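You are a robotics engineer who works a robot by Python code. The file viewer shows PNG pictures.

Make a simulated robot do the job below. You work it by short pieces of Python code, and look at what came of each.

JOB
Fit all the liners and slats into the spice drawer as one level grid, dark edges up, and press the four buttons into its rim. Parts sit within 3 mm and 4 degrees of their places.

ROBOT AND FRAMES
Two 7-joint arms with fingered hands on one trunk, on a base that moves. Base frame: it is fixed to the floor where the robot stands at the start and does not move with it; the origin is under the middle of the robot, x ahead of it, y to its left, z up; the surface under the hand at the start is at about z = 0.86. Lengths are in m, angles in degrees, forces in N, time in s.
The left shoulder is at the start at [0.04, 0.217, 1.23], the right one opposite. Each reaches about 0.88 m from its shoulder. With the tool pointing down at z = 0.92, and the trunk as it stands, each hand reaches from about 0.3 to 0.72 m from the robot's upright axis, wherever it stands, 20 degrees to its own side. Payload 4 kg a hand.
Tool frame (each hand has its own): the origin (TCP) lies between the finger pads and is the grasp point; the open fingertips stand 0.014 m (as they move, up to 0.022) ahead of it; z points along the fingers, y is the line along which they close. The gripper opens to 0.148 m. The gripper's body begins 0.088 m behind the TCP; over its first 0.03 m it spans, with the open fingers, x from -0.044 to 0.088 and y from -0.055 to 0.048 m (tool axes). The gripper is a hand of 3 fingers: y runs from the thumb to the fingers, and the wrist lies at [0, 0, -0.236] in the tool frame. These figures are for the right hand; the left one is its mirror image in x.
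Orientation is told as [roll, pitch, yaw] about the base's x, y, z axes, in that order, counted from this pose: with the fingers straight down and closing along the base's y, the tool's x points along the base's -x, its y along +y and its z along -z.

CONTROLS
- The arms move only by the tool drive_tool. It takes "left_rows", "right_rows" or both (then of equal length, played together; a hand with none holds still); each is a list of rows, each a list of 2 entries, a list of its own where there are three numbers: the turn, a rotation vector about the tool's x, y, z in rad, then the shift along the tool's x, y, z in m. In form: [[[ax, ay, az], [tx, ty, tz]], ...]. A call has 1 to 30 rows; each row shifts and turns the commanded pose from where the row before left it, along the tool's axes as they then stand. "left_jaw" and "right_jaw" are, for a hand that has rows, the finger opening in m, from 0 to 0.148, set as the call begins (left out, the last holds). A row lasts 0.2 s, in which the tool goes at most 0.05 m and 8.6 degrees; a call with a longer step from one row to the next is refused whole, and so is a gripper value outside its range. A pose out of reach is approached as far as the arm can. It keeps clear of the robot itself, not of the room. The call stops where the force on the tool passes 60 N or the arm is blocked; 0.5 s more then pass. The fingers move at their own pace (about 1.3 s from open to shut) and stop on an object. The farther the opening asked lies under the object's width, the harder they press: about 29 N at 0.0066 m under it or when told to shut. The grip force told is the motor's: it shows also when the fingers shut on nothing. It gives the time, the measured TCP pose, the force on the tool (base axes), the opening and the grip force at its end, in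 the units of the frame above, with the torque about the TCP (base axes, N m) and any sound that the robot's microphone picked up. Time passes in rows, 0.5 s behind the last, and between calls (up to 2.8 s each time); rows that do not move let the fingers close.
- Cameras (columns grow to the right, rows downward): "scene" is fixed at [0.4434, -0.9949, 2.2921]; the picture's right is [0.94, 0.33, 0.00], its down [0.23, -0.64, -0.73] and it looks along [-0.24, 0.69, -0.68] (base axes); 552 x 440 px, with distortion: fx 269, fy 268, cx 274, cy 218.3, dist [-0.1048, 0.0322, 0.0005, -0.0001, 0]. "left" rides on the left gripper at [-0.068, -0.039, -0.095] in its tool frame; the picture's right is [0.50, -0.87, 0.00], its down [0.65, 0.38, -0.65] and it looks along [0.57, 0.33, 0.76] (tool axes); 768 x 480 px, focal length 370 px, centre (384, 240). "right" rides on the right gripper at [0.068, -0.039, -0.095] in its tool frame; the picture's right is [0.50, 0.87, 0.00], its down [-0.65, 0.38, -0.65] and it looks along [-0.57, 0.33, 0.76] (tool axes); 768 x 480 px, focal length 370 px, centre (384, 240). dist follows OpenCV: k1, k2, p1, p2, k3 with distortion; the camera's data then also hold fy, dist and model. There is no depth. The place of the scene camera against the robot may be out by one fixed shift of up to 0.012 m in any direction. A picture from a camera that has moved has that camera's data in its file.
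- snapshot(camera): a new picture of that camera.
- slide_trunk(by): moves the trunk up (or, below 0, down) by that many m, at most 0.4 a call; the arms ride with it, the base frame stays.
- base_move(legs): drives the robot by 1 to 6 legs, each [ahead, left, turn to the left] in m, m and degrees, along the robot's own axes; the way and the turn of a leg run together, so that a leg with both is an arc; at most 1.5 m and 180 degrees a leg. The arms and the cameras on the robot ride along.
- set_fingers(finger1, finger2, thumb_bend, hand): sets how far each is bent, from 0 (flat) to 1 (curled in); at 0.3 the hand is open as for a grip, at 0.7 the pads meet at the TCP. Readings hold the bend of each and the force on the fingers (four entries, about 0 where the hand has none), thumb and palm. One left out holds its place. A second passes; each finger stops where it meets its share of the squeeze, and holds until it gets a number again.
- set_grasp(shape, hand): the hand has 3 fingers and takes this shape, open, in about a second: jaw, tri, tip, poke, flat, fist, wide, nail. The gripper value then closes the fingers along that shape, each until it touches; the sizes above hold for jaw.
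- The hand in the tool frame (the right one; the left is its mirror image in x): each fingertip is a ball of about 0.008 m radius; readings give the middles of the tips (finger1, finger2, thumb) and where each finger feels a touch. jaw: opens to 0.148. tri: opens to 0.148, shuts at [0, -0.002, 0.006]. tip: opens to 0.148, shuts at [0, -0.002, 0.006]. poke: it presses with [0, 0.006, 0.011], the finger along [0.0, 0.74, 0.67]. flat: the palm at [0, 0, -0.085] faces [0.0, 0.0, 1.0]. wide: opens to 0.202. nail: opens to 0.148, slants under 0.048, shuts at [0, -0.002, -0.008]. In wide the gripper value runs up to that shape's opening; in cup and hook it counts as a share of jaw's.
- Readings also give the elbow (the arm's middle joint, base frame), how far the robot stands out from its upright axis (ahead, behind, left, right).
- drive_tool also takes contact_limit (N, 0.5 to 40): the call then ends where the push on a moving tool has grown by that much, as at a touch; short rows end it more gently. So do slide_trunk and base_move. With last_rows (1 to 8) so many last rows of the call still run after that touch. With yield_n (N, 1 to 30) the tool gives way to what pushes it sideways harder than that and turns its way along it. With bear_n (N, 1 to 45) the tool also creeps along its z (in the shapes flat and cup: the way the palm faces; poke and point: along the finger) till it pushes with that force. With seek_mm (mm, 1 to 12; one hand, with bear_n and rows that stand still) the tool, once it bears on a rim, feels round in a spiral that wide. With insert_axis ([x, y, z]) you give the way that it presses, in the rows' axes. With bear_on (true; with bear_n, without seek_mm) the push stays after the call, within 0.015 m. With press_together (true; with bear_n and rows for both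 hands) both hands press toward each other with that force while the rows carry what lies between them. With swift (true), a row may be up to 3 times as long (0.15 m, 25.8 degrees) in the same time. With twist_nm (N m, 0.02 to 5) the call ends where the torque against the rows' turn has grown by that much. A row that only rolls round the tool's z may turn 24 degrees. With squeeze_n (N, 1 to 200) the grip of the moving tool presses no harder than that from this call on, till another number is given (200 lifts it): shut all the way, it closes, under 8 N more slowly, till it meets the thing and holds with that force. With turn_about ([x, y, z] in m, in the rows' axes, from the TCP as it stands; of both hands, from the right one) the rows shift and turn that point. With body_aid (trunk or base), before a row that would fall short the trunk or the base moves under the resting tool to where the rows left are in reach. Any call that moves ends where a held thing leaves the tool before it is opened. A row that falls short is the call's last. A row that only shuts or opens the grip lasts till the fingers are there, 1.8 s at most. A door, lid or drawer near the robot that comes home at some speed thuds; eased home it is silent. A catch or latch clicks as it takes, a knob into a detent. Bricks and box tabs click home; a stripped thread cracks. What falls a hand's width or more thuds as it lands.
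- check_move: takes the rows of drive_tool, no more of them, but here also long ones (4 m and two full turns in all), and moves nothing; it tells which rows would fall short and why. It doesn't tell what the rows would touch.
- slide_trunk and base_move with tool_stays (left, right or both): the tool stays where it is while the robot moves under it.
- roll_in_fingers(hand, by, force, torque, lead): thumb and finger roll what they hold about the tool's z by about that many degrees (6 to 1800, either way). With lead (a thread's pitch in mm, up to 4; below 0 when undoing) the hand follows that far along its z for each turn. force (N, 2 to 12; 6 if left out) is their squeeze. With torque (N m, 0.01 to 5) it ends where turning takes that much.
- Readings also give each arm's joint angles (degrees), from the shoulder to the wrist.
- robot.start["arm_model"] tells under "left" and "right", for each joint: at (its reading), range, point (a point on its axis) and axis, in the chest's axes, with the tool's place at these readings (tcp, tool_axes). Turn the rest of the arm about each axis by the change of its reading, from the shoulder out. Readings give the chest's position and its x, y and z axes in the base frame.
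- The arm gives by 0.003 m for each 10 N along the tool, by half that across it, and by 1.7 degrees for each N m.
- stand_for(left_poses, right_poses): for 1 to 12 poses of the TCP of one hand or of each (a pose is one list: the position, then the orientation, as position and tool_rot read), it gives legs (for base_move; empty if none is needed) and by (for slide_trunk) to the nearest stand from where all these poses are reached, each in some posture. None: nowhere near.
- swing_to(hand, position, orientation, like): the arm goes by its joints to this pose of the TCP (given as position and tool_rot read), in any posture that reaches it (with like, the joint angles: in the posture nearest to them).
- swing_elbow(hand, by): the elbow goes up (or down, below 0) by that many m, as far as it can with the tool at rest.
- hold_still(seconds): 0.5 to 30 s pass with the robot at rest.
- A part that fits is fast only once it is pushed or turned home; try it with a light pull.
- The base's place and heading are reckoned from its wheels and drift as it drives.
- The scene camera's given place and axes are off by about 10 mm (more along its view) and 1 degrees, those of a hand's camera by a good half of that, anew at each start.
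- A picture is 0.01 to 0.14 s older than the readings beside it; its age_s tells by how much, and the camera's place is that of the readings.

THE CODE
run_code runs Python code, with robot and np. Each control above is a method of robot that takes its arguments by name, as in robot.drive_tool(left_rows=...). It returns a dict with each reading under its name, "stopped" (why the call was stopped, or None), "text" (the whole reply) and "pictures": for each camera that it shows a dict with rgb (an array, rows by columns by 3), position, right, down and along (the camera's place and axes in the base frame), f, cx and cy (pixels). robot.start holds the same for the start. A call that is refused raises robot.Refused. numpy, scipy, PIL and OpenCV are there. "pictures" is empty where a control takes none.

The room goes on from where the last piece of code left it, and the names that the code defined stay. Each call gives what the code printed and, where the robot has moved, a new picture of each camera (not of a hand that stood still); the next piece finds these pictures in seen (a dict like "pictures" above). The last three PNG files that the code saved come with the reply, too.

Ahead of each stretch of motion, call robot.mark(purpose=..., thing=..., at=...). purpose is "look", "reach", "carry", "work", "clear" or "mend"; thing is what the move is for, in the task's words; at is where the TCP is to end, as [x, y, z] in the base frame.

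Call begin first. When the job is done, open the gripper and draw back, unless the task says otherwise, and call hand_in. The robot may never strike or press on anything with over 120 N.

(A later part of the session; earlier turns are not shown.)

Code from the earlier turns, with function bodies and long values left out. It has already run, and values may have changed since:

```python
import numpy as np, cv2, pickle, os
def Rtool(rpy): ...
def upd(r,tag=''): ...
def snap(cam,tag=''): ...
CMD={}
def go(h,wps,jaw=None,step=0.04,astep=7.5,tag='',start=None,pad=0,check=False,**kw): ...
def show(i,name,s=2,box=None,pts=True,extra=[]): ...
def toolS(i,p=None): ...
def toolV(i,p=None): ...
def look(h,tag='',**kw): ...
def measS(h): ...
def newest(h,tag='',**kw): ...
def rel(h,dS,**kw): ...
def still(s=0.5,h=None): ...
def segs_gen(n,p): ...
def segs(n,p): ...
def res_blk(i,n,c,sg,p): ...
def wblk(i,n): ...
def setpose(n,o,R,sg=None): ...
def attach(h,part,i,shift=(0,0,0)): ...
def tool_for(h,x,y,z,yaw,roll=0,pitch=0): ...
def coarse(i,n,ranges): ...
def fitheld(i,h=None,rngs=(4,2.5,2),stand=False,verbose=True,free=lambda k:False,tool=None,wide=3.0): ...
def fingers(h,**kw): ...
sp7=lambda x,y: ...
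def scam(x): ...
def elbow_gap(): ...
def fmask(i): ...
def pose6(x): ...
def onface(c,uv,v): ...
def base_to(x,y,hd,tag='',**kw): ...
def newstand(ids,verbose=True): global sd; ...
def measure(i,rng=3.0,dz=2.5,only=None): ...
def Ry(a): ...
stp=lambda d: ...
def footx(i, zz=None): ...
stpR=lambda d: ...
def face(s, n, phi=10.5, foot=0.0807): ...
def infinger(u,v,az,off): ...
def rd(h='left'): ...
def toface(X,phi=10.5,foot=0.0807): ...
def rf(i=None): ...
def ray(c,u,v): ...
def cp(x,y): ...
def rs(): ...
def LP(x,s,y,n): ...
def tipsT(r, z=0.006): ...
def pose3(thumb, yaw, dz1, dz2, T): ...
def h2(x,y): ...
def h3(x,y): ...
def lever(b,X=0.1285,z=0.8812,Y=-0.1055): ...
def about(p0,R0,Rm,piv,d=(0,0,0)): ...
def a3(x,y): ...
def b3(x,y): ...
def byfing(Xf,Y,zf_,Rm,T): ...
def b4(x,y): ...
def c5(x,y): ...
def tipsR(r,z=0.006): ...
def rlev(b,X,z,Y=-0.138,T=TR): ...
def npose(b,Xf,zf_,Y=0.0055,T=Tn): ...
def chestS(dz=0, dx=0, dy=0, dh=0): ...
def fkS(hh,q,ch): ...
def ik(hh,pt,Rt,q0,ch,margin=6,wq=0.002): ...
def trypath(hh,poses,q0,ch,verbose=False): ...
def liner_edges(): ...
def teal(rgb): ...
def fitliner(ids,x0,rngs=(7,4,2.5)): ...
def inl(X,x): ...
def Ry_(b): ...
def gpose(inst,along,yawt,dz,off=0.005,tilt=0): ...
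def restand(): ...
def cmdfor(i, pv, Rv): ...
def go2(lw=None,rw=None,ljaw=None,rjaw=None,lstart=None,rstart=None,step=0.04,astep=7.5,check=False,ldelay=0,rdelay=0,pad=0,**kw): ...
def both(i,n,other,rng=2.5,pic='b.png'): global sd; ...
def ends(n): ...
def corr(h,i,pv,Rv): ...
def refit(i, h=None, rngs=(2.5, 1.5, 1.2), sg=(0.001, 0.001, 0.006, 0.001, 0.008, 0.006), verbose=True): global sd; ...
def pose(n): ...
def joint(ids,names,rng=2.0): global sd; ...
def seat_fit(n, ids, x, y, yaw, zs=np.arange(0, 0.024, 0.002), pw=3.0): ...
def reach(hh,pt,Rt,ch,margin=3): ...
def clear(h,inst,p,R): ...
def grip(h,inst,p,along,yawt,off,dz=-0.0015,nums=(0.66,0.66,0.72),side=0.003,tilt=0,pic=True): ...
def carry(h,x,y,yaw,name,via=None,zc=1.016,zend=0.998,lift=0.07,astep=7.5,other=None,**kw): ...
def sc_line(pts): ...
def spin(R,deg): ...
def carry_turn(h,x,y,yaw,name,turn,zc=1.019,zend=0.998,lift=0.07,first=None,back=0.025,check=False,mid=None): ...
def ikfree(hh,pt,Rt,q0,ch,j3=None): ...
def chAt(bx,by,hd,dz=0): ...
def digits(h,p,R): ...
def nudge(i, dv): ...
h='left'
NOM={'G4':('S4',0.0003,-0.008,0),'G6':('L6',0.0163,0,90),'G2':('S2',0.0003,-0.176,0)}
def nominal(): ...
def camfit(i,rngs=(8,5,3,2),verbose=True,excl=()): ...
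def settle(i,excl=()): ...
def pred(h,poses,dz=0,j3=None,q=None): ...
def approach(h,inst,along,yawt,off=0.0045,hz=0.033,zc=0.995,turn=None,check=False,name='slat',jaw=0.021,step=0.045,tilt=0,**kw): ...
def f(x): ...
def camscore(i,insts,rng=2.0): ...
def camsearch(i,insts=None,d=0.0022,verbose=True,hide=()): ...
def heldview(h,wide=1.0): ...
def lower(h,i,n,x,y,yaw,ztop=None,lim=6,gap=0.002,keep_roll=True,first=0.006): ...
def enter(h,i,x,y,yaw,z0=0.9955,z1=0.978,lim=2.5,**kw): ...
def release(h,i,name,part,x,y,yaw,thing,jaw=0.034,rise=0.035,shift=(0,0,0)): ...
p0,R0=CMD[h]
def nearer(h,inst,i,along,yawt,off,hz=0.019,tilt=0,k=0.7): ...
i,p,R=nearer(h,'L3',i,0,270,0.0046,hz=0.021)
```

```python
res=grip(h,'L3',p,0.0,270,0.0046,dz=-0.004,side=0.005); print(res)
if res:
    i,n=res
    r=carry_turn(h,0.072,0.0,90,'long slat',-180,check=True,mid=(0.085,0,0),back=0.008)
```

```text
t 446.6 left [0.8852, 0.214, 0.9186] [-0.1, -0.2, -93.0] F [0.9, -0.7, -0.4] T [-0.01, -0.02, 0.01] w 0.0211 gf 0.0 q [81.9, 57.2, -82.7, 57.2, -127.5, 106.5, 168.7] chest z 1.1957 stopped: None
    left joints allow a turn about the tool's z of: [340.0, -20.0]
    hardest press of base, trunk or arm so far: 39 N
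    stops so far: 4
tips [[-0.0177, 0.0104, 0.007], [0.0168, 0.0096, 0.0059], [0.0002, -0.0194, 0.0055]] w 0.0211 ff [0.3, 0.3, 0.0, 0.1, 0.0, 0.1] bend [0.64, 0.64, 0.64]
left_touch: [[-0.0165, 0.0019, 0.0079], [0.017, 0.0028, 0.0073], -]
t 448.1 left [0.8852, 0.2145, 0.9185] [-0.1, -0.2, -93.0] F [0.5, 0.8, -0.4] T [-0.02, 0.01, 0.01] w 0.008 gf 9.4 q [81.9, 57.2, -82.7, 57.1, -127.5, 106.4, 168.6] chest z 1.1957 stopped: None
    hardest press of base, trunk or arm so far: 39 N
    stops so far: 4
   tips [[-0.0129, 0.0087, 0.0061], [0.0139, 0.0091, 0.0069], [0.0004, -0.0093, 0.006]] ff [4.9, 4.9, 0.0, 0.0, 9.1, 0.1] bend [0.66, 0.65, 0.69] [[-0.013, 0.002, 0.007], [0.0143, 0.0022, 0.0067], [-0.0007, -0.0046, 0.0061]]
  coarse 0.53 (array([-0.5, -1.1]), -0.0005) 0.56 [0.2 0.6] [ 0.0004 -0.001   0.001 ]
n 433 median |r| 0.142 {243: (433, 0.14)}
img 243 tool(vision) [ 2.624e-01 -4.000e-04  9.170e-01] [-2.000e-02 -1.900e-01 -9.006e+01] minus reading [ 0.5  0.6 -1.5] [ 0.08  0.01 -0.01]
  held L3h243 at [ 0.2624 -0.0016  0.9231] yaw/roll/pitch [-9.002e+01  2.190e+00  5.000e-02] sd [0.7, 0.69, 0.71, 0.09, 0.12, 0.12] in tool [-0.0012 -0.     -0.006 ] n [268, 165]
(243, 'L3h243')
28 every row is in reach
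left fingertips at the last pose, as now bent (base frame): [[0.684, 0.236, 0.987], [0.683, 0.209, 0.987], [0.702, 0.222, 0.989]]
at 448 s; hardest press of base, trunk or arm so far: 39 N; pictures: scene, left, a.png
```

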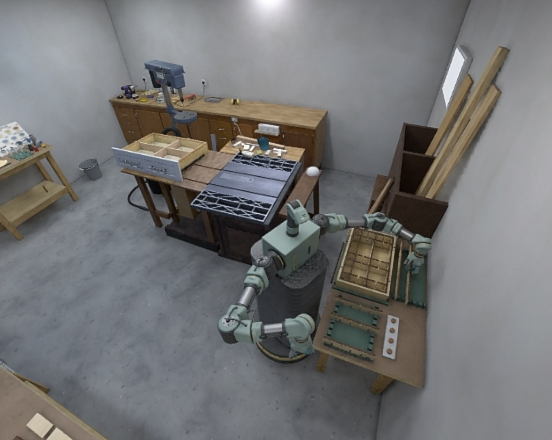

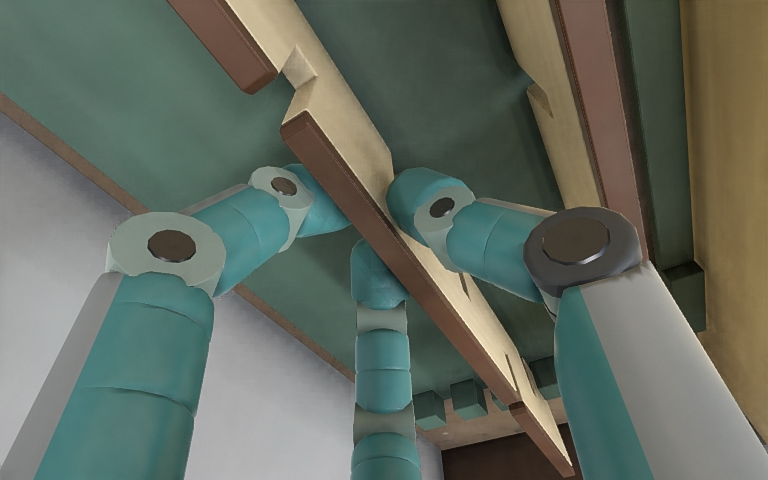

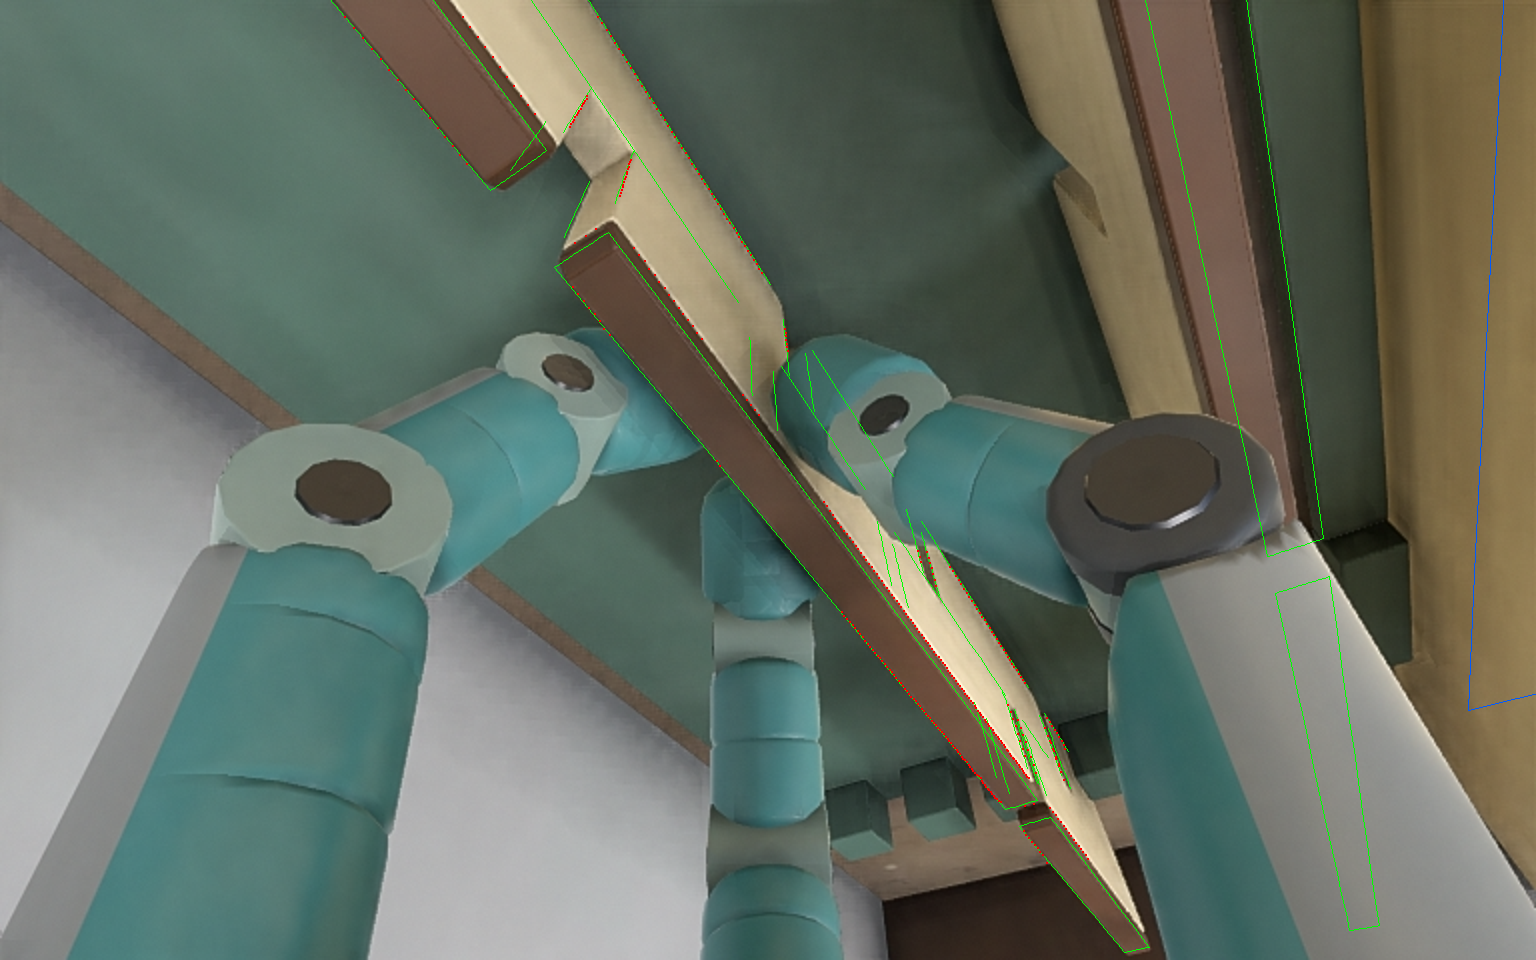

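```python
r=robot.hold_still(seconds=0.5); upd(r); rd(h)
```

```text
tips [[-0.0135, 0.0083, 0.0071], [0.0143, 0.0077, 0.0073], [-0.0002, -0.0105, 0.0069]] w 0.0074 ff [11.4, 10.6, 0.1, 0.1, 21.2, 0.0] bend [0.66, 0.65, 0.7]
left_touch: [[-0.0132, 0.0026, 0.0084], [0.0146, 0.0029, 0.0069], [0.0003, -0.0047, 0.0077]]
at 449 s; hardest press of base, trunk or arm so far: 39 N; pictures: scene
```

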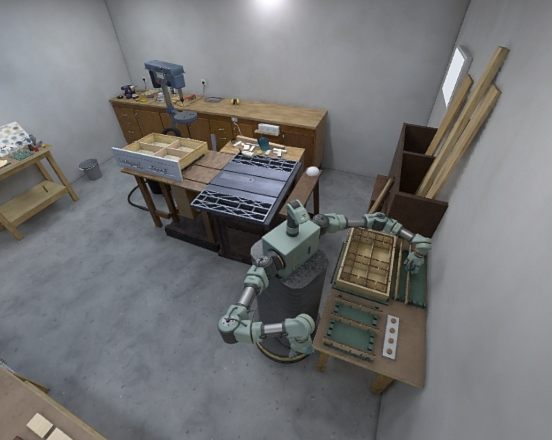

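```python
e=snap(h); i=e['id']; camsearch(i,d=0.003); n=fitheld(i,wide=1.0)
pS,RS=toolS(i); print(np.round(pS,4),np.round(CMD[h][0],4))
CMD[h]=((toolV(i)[0]+pS)/2,CMD[h][1])
r=carry_turn(h,0.072,0.0,90,'long slat',-180,check=True,mid=(0.085,0,0),back=0.008)
if 'every row' in r['text']:
    i,n=carry_turn(h,0.072,0.0,90,'long slat',-180,mid=(0.085,0,0),back=0.008); camsearch(i); n=fitheld(i,wide=2); ends(n); show(i,'a.png',2); print('vision-cmd',np.round((toolV(i)[0]-CMD[h][0])*1e3,1))
```

```text
scores [45, 45, 45, 0, 0, 0, 0, 0, 0, 0]
n 17 median |r| 0.086 {244: (17, 0.08)}
img 244 tool(vision) [ 2.599e-01 -2.000e-04  9.178e-01] [-1.000e-02 -2.200e-01 -9.005e+01] minus reading [-1.8  0.3 -0.3] [-0.01 -0.02 -0.01]
  coarse 0.49 (array([ 0.25, -0.2 ]), -0.001) 0.58 [-0.2  0.3] [-0.0004 -0.001   0.    ]
n 452 median |r| 0.137 {244: (452, 0.14)}
img 244 tool(vision) [ 2.599e-01 -2.000e-04  9.179e-01] [-1.000e-02 -2.100e-01 -9.004e+01] minus reading [-1.8  0.3 -0.2] [-0.01 -0.01  0.  ]
  held L3h244 at [ 0.2583 -0.0016  0.9233] yaw/roll/pitch [-8.999e+01  3.040e+00  5.000e-02] sd [0.13, 0.69, 0.36, 0.08, 0.11, 0.12] in tool [-0.0014 -0.0016 -0.0055] n [274, 159]
[ 2.617e-01 -5.000e-04  9.181e-01] [0.2649 0.0017 0.9155]
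28 every row is in reach
left fingertips at the last pose, as now bent (base frame): [[0.687, 0.238, 0.985], [0.686, 0.211, 0.985], [0.705, 0.224, 0.986]]
t 454.7 left [0.6935, 0.2237, 0.9932] [-3.5, -0.2, 86.8] F [-0.5, -0.1, -2.0] T [-0.01, -0.01, 0.01] w 0.0078 gf 19.7 q [99.0, 85.2, -93.2, 116.9, -127.1, 113.5, 16.8] chest z 1.1959 stopped: None
    left joints allow a turn about the tool's z of: [190.0, -150.0]
    hardest press of base, trunk or arm so far: 39 N
    stops so far: 4
tips [[-0.0138, 0.007, 0.0062], [0.0138, 0.007, 0.0065], [-0.0002, -0.0108, 0.0067]] w 0.0078 ff [9.6, 9.8, 0.1, 0.1, 19.7, 0.0] bend [0.66, 0.66, 0.7]
left_touch: [[-0.0141, 0.0008, 0.0074], [0.0138, 0.0019, 0.0081], [0.0001, -0.0057, 0.0074]]
  coarse 0.53 (array([-0.5,  0.6]), -0.001) 0.54 [0.  0.6] [ 0.0004 -0.002  -0.001 ]
n 1469 median |r| 0.303 {245: (1469, 0.3)}
img 245 tool(vision) [ 7.170e-02 -7.000e-04  9.908e-01] [-3.25 -0.12 89.7 ] minus reading [ 1.7  1.1 -2.4] [ 0.25  0.08 -0.06]
  held L3h245 at [7.430e-02 3.000e-04 9.964e-01] yaw/roll/pitch [89.01  0.23  0.57] sd [0.1, 0.07, 0.27, 0.04, 0.08, 0.11] in tool [-0.001  -0.0029 -0.0054] n [187, 150]
bottom ends [ 0.07   -0.2313  0.9387] [0.078  0.2307 0.9341]
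scores [1244, 1240, 1239, 1239, 1239, 1238, 1237, 1232, 1232, 1232]
n 1167 median |r| 0.418 {245: (1167, 0.42)}
img 245 tool(vision) [ 7.180e-02 -7.000e-04  9.908e-01] [-3.2  -0.14 89.7 ] minus reading [ 1.8  1.  -2.4] [ 0.3   0.06 -0.06]
  coarse 0.53 (array([0.5, 1.6]), 0) 0.56 [-0.2 -0.6] [ 0.0004 -0.002   0.    ]
n 1451 median |r| 0.291 {245: (1451, 0.29)}
img 245 tool(vision) [ 7.170e-02 -7.000e-04  9.908e-01] [-3.26 -0.12 89.7 ] minus reading [ 1.7  1.1 -2.4] [ 0.24  0.08 -0.06]
  held L3h245 at [7.430e-02 6.000e-04 9.965e-01] yaw/roll/pitch [89.02  0.21  0.61] sd [0.1, 0.08, 0.27, 0.04, 0.08, 0.11] in tool [-0.0013 -0.0029 -0.0055] n [191, 147]
bottom ends [ 0.0701 -0.2311  0.9389] [0.078 0.231 0.934]
vision-cmd [ 1.   0.7 -1.6]
at 455 s; hardest press of base, trunk or arm so far: 39 N; pictures: scene, left, a.png
```

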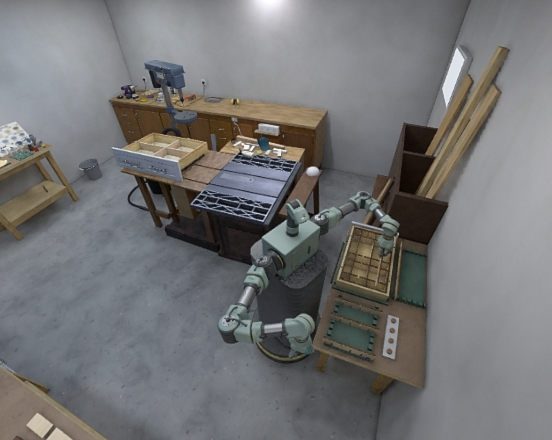

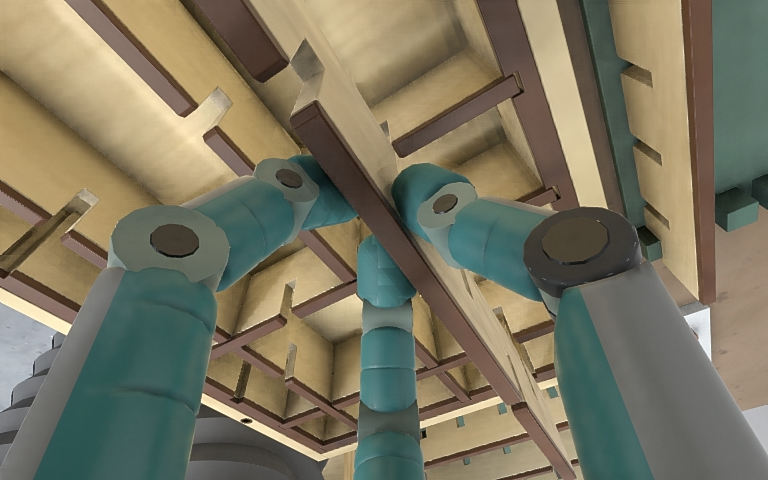

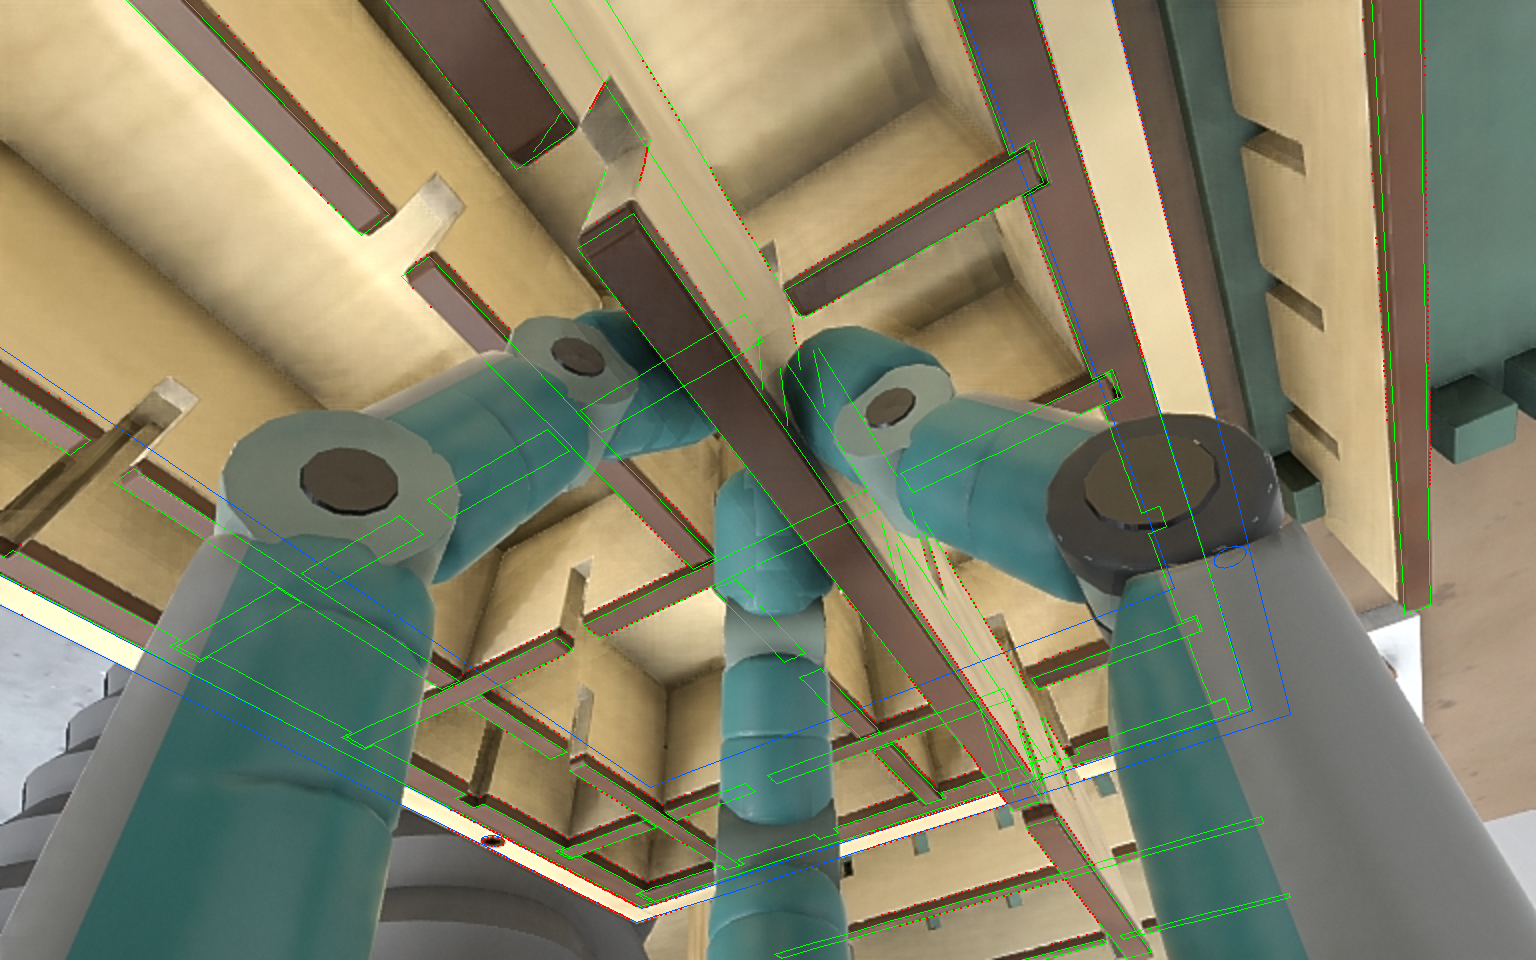

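```python
def align(h,i,x,y,yaw,z=0.9955,**kw):
    pa,Ra=corr(h,i,*tool_for(h,x,y,z,yaw,**kw))
    r=go(h,[(pa,Ra,0.003)],start=CMD[h],astep=1.0); return heldview(h)
i,n=align(h,i,0.0722,0.0,90.05)
```

```text
t 455.3 left [0.6922, 0.2246, 0.9903] [-3.6, -0.8, 87.9] F [-0.6, -0.7, -1.6] T [0.0, 0.04, 0.02] w 0.0079 gf 20.0 q [98.9, 85.2, -93.3, 117.7, -127.9, 114.0, 18.4] chest z 1.1959 stopped: None
    left joints allow a turn about the tool's z of: [190.0, -150.0]
    hardest press of base, trunk or arm so far: 39 N
    stops so far: 4
  coarse 0.56 (array([0. , 0.2]), 0) 0.56 [0. 0.] [0. 0. 0.]
n 1444 median |r| 0.282 {246: (1444, 0.28)}
img 246 tool(vision) [ 6.970e-02 -6.000e-04  9.896e-01] [-3.4  -0.78 90.78] minus reading [ 1.   0.3 -0.7] [ 0.2   0.02 -0.08]
  held L3h246 at [7.190e-02 2.000e-04 9.941e-01] yaw/roll/pitch [9.031e+01 1.000e-02 3.600e-01] sd [0.15, 0.1, 0.51, 0.06, 0.09, 0.21] in tool [-0.0009 -0.0025 -0.0043] n [185, 146]
bottom ends [ 0.0732 -0.2312  0.9356] [0.0707 0.2309 0.9326]
vision-cmd [ 1.1  1.3 -1.8]
at 455 s; hardest press of base, trunk or arm so far: 39 N; pictures: scene, a.png
```

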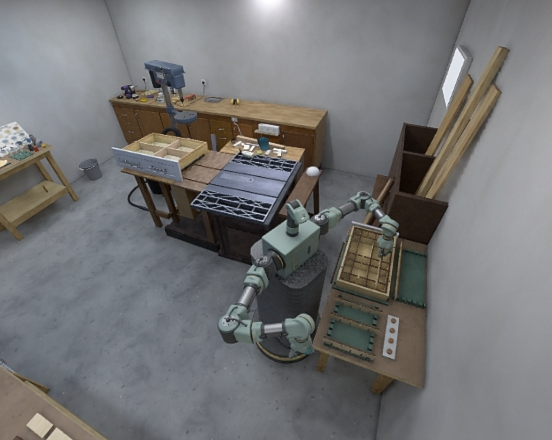

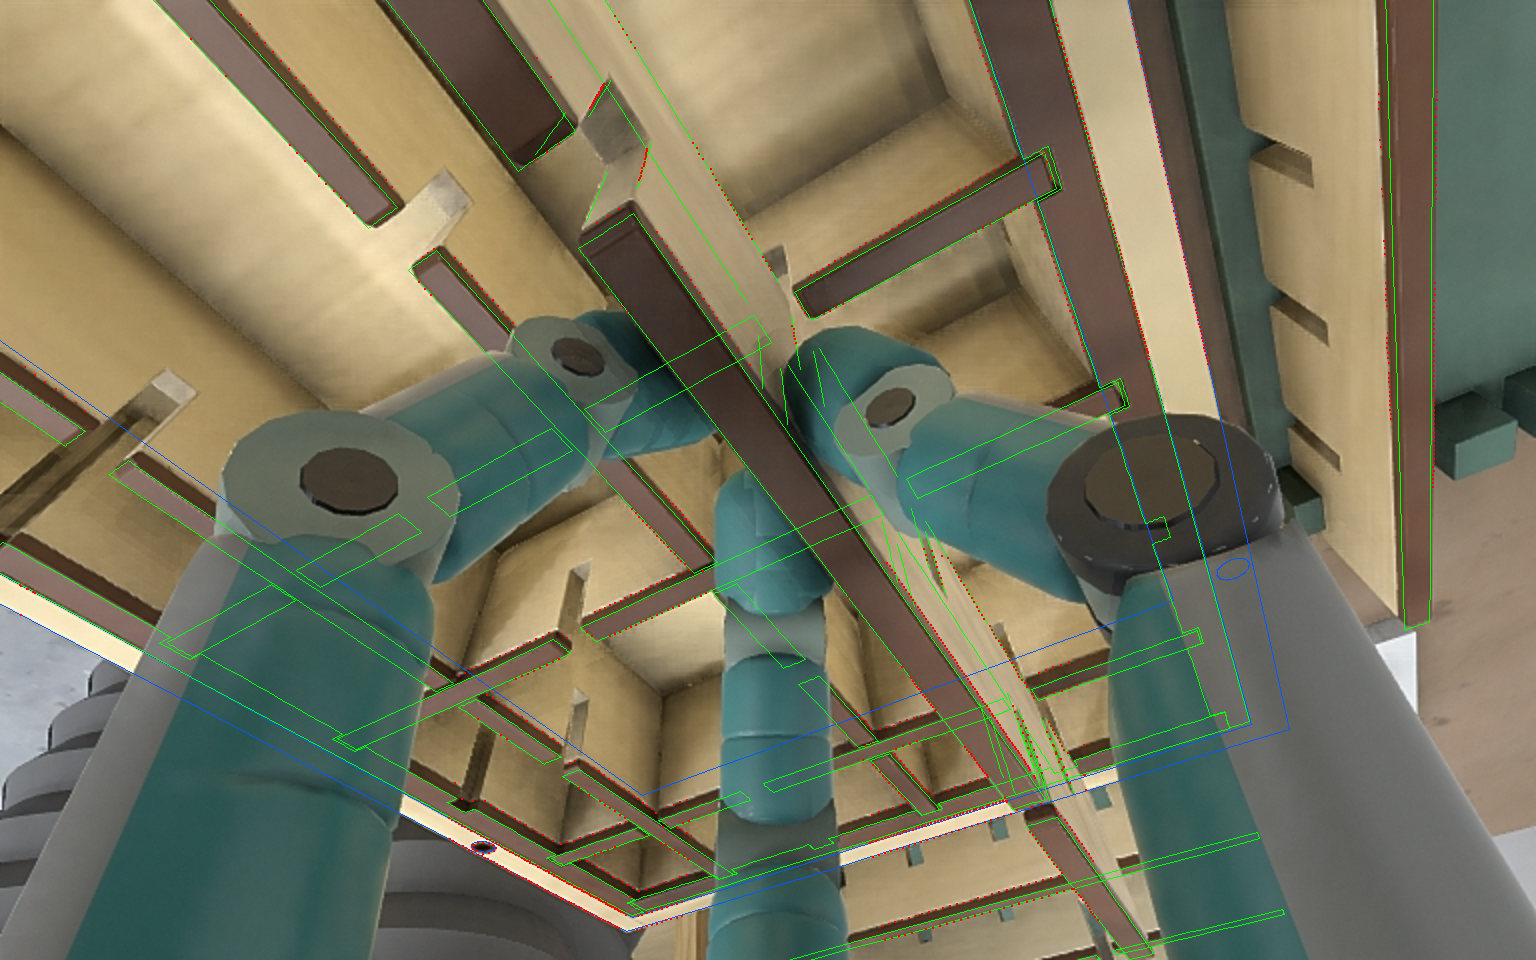

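```python
i,n,r=enter(h,i,0.0720,0.0002,90.2,z0=0.9935,z1=0.976,pitch=0.1)
```

```text
t 457.5 left [0.6919, 0.2251, 0.9734] [-3.3, -1.3, 87.9] F [-0.4, -0.4, -1.1] T [0.03, -0.01, -0.01] w 0.0078 gf 19.2 q [96.5, 85.0, -94.1, 117.8, -127.9, 110.8, 20.3] chest z 1.1959 stopped: None
    left joints allow a turn about the tool's z of: [190.0, -150.0]
    hardest press of base, trunk or arm so far: 39 N
    stops so far: 4
tips [[-0.0138, 0.007, 0.0062], [0.0138, 0.007, 0.0065], [-0.0002, -0.0108, 0.0067]] w 0.0078 ff [9.5, 10.1, 0.0, 0.1, 19.5, 0.0] bend [0.66, 0.66, 0.7]
left_touch: [[-0.0136, 0.001, 0.0075], [0.0139, 0.002, 0.0085], [0.0001, -0.0056, 0.0075]]
  coarse 0.58 (array([0. , 0.5]), 0) 0.58 [0. 0.] [0. 0. 0.]
n 1400 median |r| 0.358 {247: (1400, 0.36)}
img 247 tool(vision) [ 6.940e-02 -5.000e-04  9.722e-01] [-3.09 -1.25 90.81] minus reading [ 1.  -0.1 -1.2] [ 0.21  0.05 -0.05]
  held L3h247 at [7.200e-02 5.000e-04 9.781e-01] yaw/roll/pitch [89.88  0.38 -0.59] sd [0.12, 0.07, 0.32, 0.05, 0.09, 0.13] in tool [-0.001  -0.003  -0.0056] n [198, 139]
bottom ends [ 0.0711 -0.23    0.9157] [0.0721 0.2322 0.9204]
vision-cmd [ 0.7  1.4 -1.1]
at 458 s; hardest press of base, trunk or arm so far: 39 N; pictures: scene, left, a.png
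```

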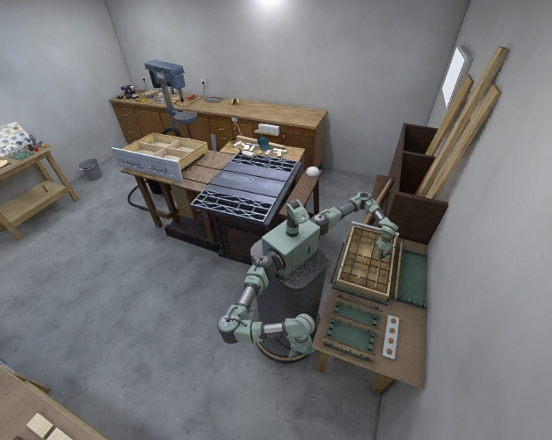

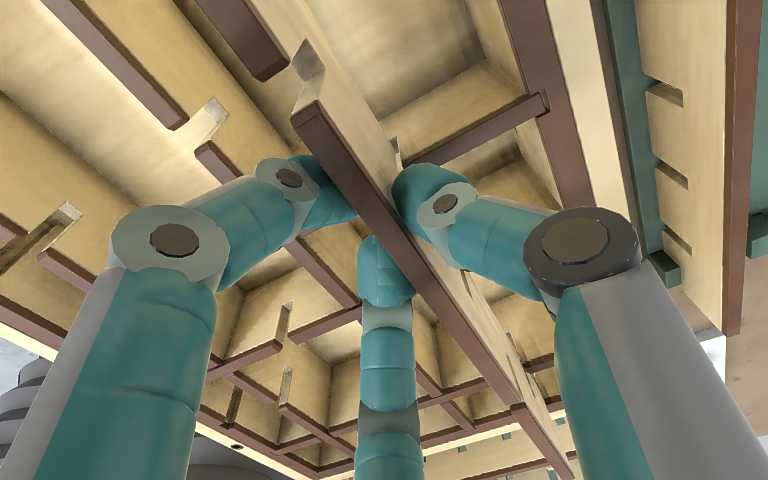

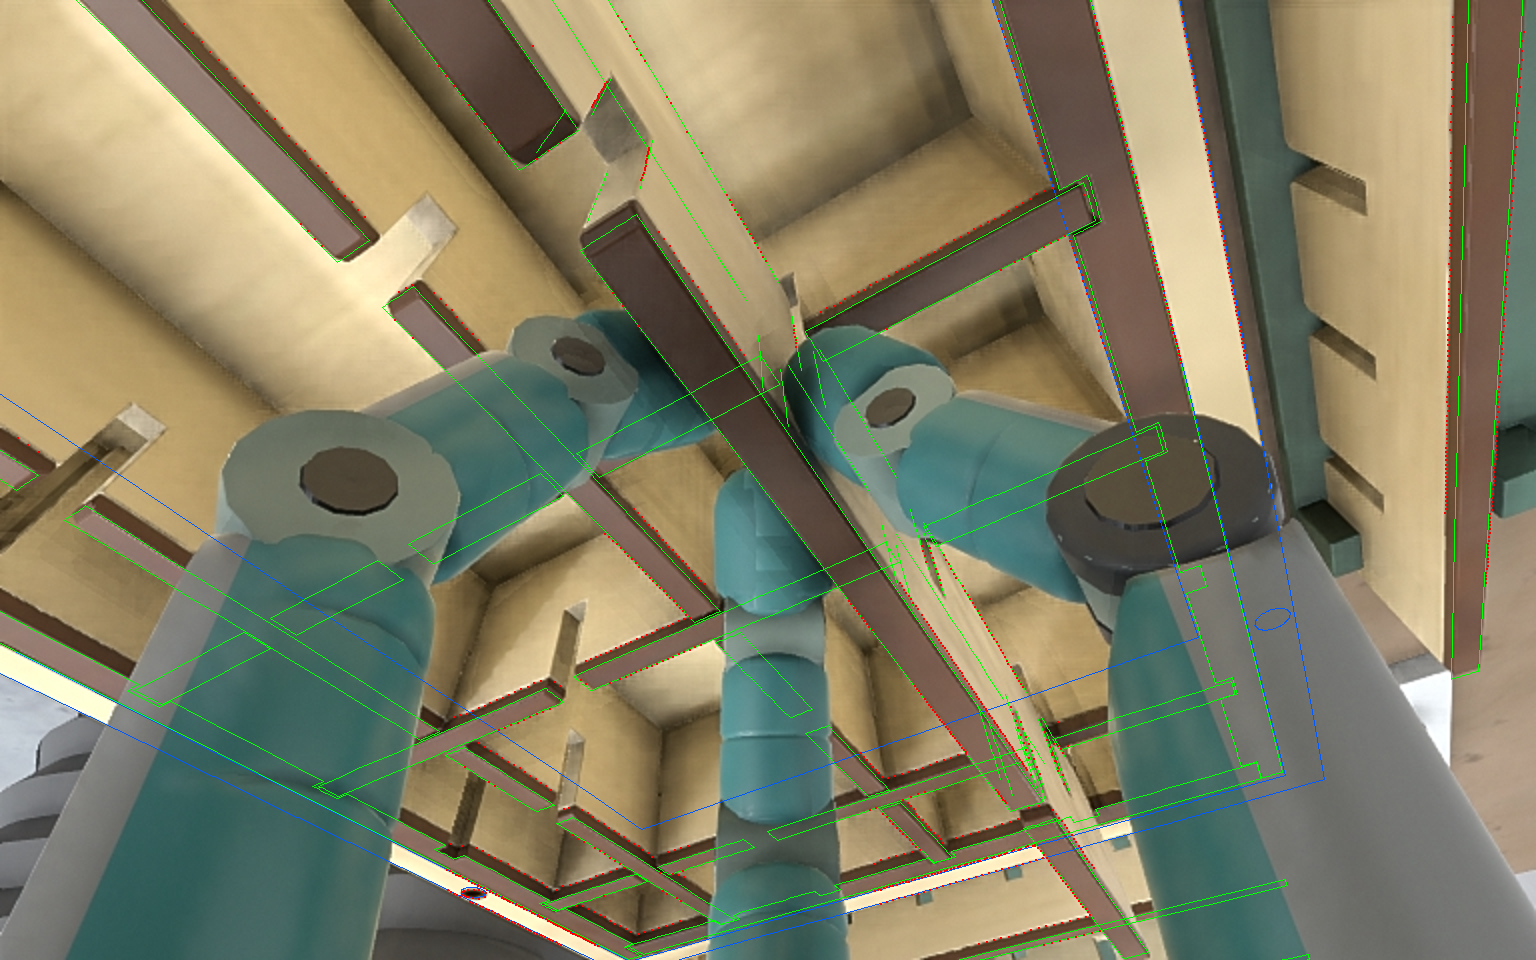

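```python
i,n,r=lower(h,i,n,0.0719,0.0,89.95,gap=0.0015)
```

```text
ztop 0.954
t 459.9 left [0.6917, 0.223, 0.9491] [-3.4, -0.8, 88.0] F [-0.9, 0.5, -1.6] T [-0.02, 0.02, -0.03] w 0.0079 gf 20.0 q [93.1, 85.2, -95.1, 117.8, -127.2, 104.9, 23.3] chest z 1.1959 stopped: None
    left joints allow a turn about the tool's z of: [190.0, -150.0]
    hardest press of base, trunk or arm so far: 39 N
    stops so far: 4
tips [[-0.0138, 0.007, 0.0062], [0.0138, 0.007, 0.0065], [-0.0002, -0.0108, 0.0067]] w 0.0079 ff [9.5, 10.2, 0.0, 0.0, 19.6, 0.0] bend [0.66, 0.66, 0.7]
left_touch: [[-0.0143, 0.0009, 0.0086], [0.014, 0.0013, 0.0081], [0.0004, -0.0062, 0.0079]]
  coarse 0.57 (array([0. , 0.2]), 0) 0.59 [0.2 0.6] [ 0.0004 -0.001   0.    ]
n 1046 median |r| 0.284 {248: (1046, 0.28)}
img 248 tool(vision) [ 0.0696 -0.0018  0.949 ] [-3.17 -0.75 90.84] minus reading [ 1.3  0.7 -0.1] [ 0.23  0.05 -0.12]
  held L3h248 at [ 7.220e-02 -7.000e-04  9.549e-01] yaw/roll/pitch [ 8.981e+01  3.100e-01 -4.000e-02] sd [0.11, 0.07, 0.31, 0.05, 0.09, 0.13] in tool [-0.0011 -0.003  -0.0057] n [208, 121]
bottom ends [ 0.0712 -0.2318  0.8947] [0.0727 0.2304 0.8951]
vision-cmd [ 1.   0.7 -0.3]
at 460 s; hardest press of base, trunk or arm so far: 39 N; pictures: scene, left, a.png
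```

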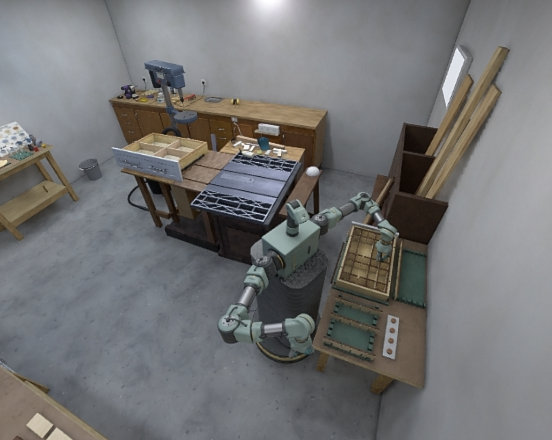

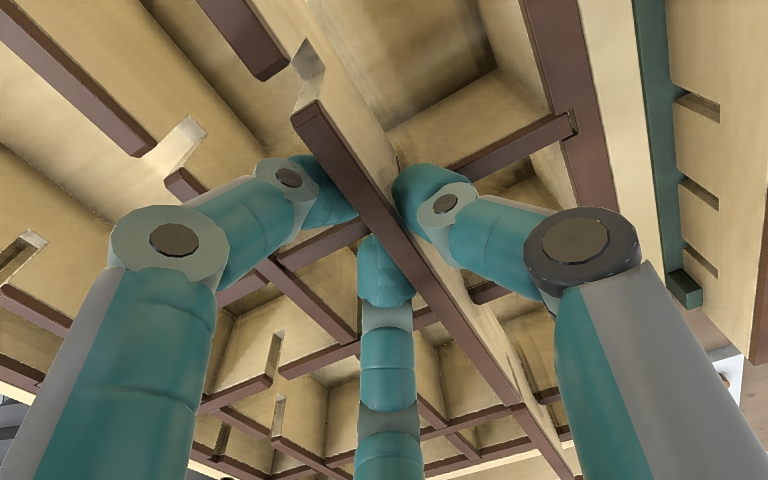

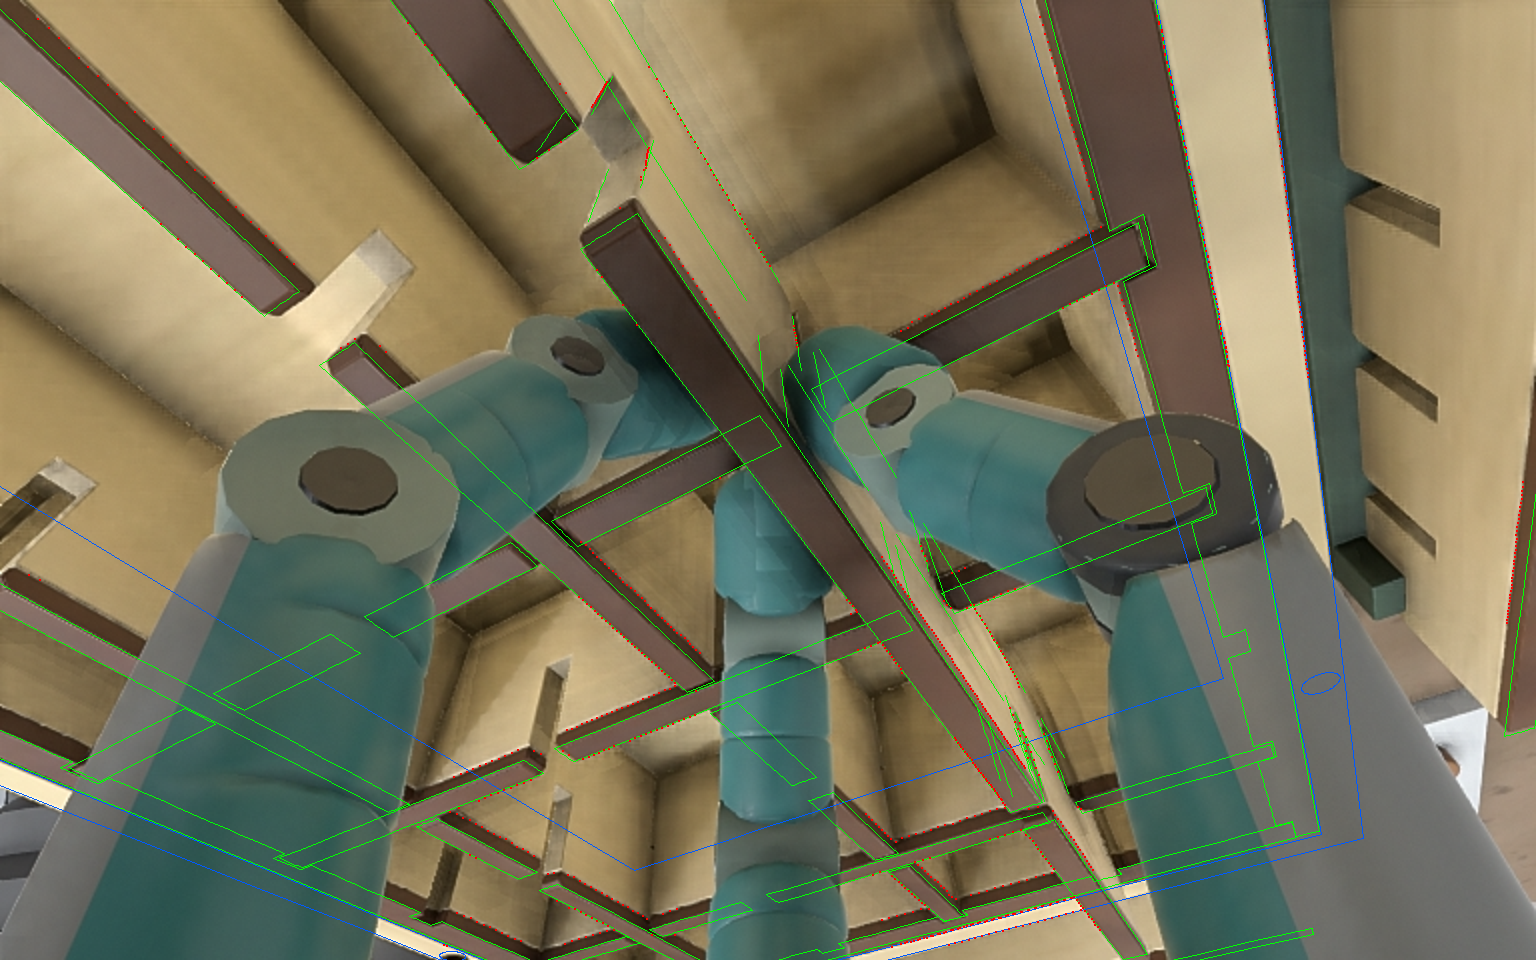

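```python
i=release(h,i,'G13','L3',0.072,0,90,'long slat')
```

```text
t 462.2 left [0.6921, 0.2246, 0.985] [-3.5, -0.8, 87.9] F [-0.4, 0.1, -0.3] T [0.01, -0.01, -0.01] w 0.0339 gf 0.1 q [96.6, 85.2, -92.2, 118.0, -127.8, 112.7, 19.3] chest z 1.1959 stopped: None
    left joints allow a turn about the tool's z of: [190.0, -150.0]
    hardest press of base, trunk or arm so far: 39 N
    stops so far: 4
[]
scores [1389, 1386, 1381, 1373, 1373, 1012, 959, 831, 743, 435]
n 1170 median |r| 0.262 {249: (1170, 0.26)}
img 249 tool(vision) [ 0.0683 -0.0014  0.9832] [-3.41 -0.7  90.84] minus reading [-0.2 -0.5 -1.8] [ 0.09  0.1  -0.02]
G13 [ 7.150e-02 -1.000e-04  9.295e-01] yaw/roll/pitch [89.96  0.33  0.23]
  end heights over flush mm [-0.8 -2.7] coarse 0.002 0.0
at 462 s; hardest press of base, trunk or arm so far: 39 N; pictures: scene, left, a.png
```

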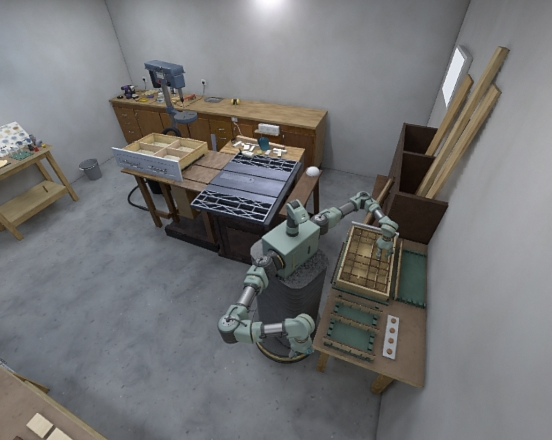

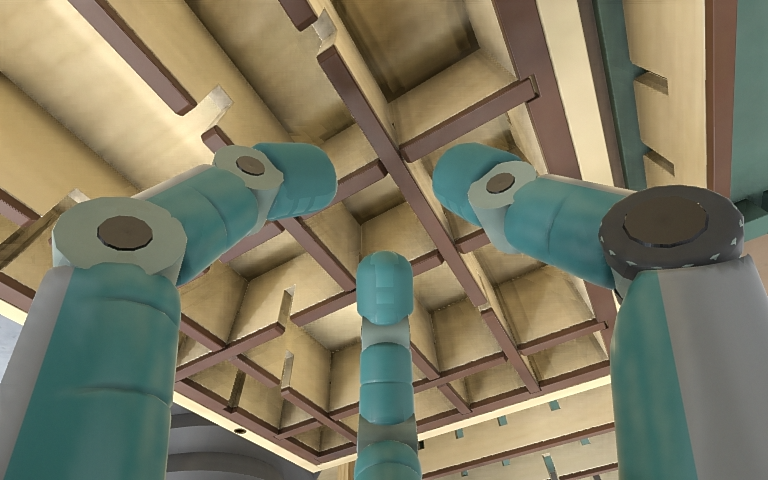

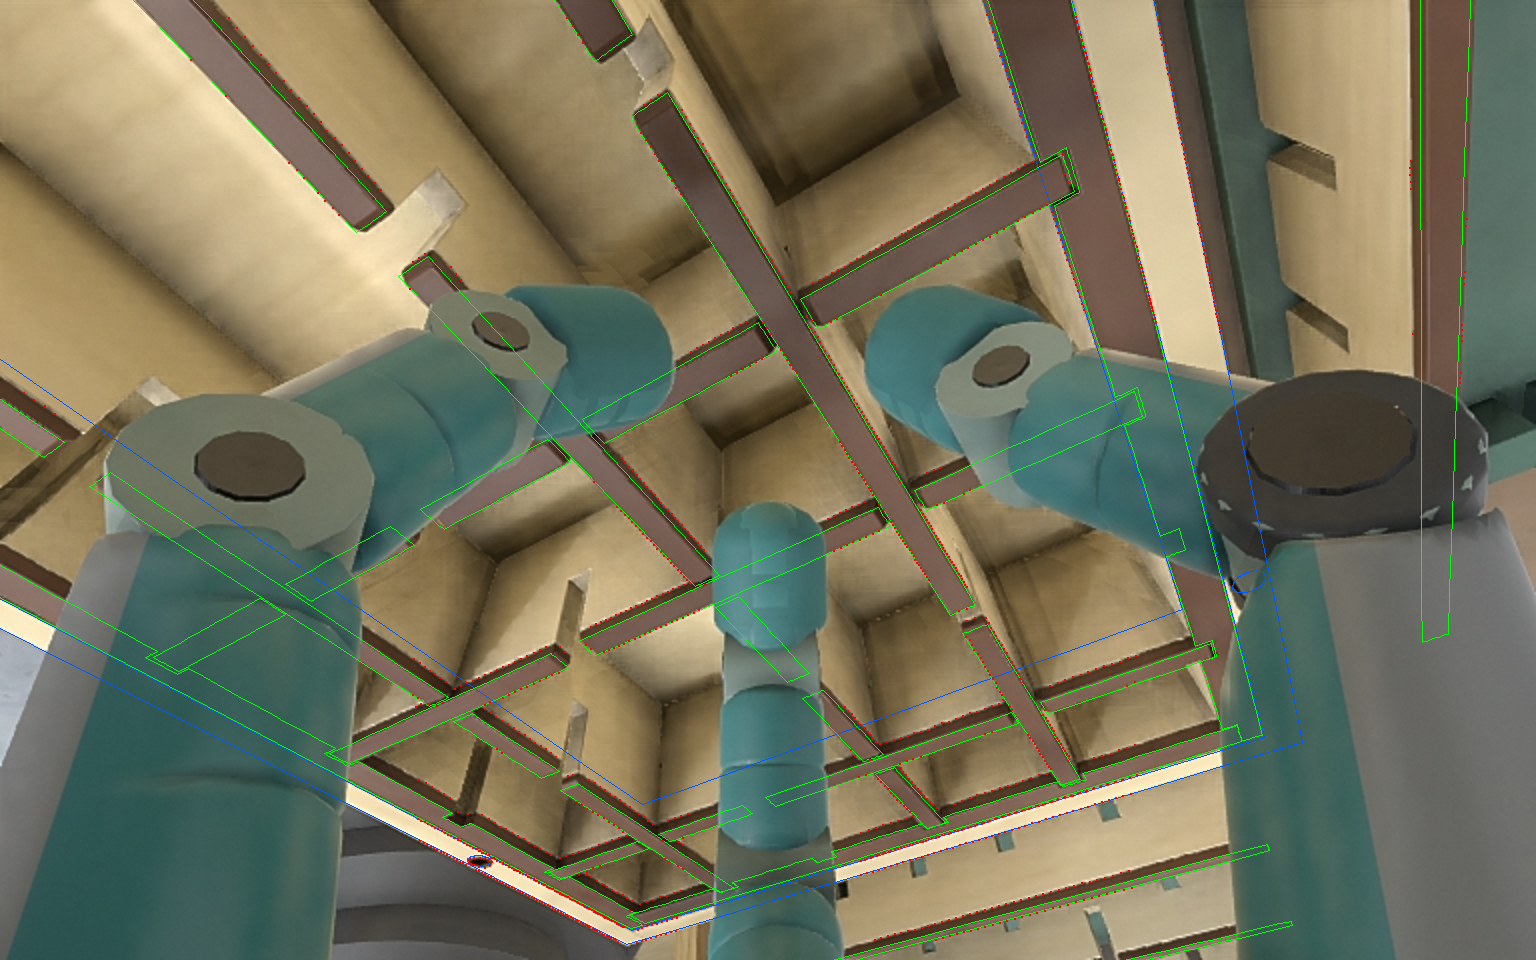

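```python
NOM['G13']=('L3',0.072,0,90); nominal(); CMD[h]=(toolV(i)[0],CMD[h][1])
r=approach(h,'S1',0,0,check=True)
if 'every row' in r['text']:
    r=approach(h,'S1',0,0,name='short slat',jaw=0.022)
    i,p,R=look(h,rngs=(10,6,3,2)); p,R=camsearch(i); clear(h,'S1',p,R); show(i,'a.png',2); print('vision-cmd',np.round((p-CMD[h][0])*1e3,1))
```

```text
17 every row is in reach
left fingertips at the last pose, as now bent (base frame): [[0.616, -0.364, 0.952], [0.573, -0.36, 0.952], [0.592, -0.399, 0.952]]
t 466.2 left [0.5928, -0.3759, 0.9566] [0.5, -0.3, -3.1] F [0.2, 0.5, -0.1] T [0.0, 0.03, -0.03] w 0.022 gf 0.1 q [94.1, -10.1, -98.3, 57.4, -114.1, 102.3, -32.3] chest z 1.196 stopped: None
    left joints allow a turn about the tool's z of: [140.0, -220.0]
    hardest press of base, trunk or arm so far: 39 N
    stops so far: 4
n 308 median |r| 0.120 {250: (308, 0.12)}
img 250 tool(vision) [ 2.000e-04 -6.041e-01  9.574e-01] [ 0.39 -0.45 -0.06] minus reading [-0.2  1.7  0.8] [-0.11 -0.15  0.08]
scores [360, 360, 360, 360, 359, 359, 359, 357, 179, 177]
n 308 median |r| 0.121 {250: (308, 0.12)}
img 250 tool(vision) [ 2.000e-04 -6.041e-01  9.574e-01] [ 0.39 -0.44 -0.06] minus reading [-0.1  1.7  0.8] [-0.11 -0.14  0.09]
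  tip along 16.2  gap 1.5  height 26.8
  tip along -16.4  gap 0.2  height 26.4
  tip along -0.1  gap 3.2  height 26.7
vision-cmd [ 0.1 -0.8 -0.4]
at 466 s; hardest press of base, trunk or arm so far: 39 N; pictures: scene, left, a.png
```

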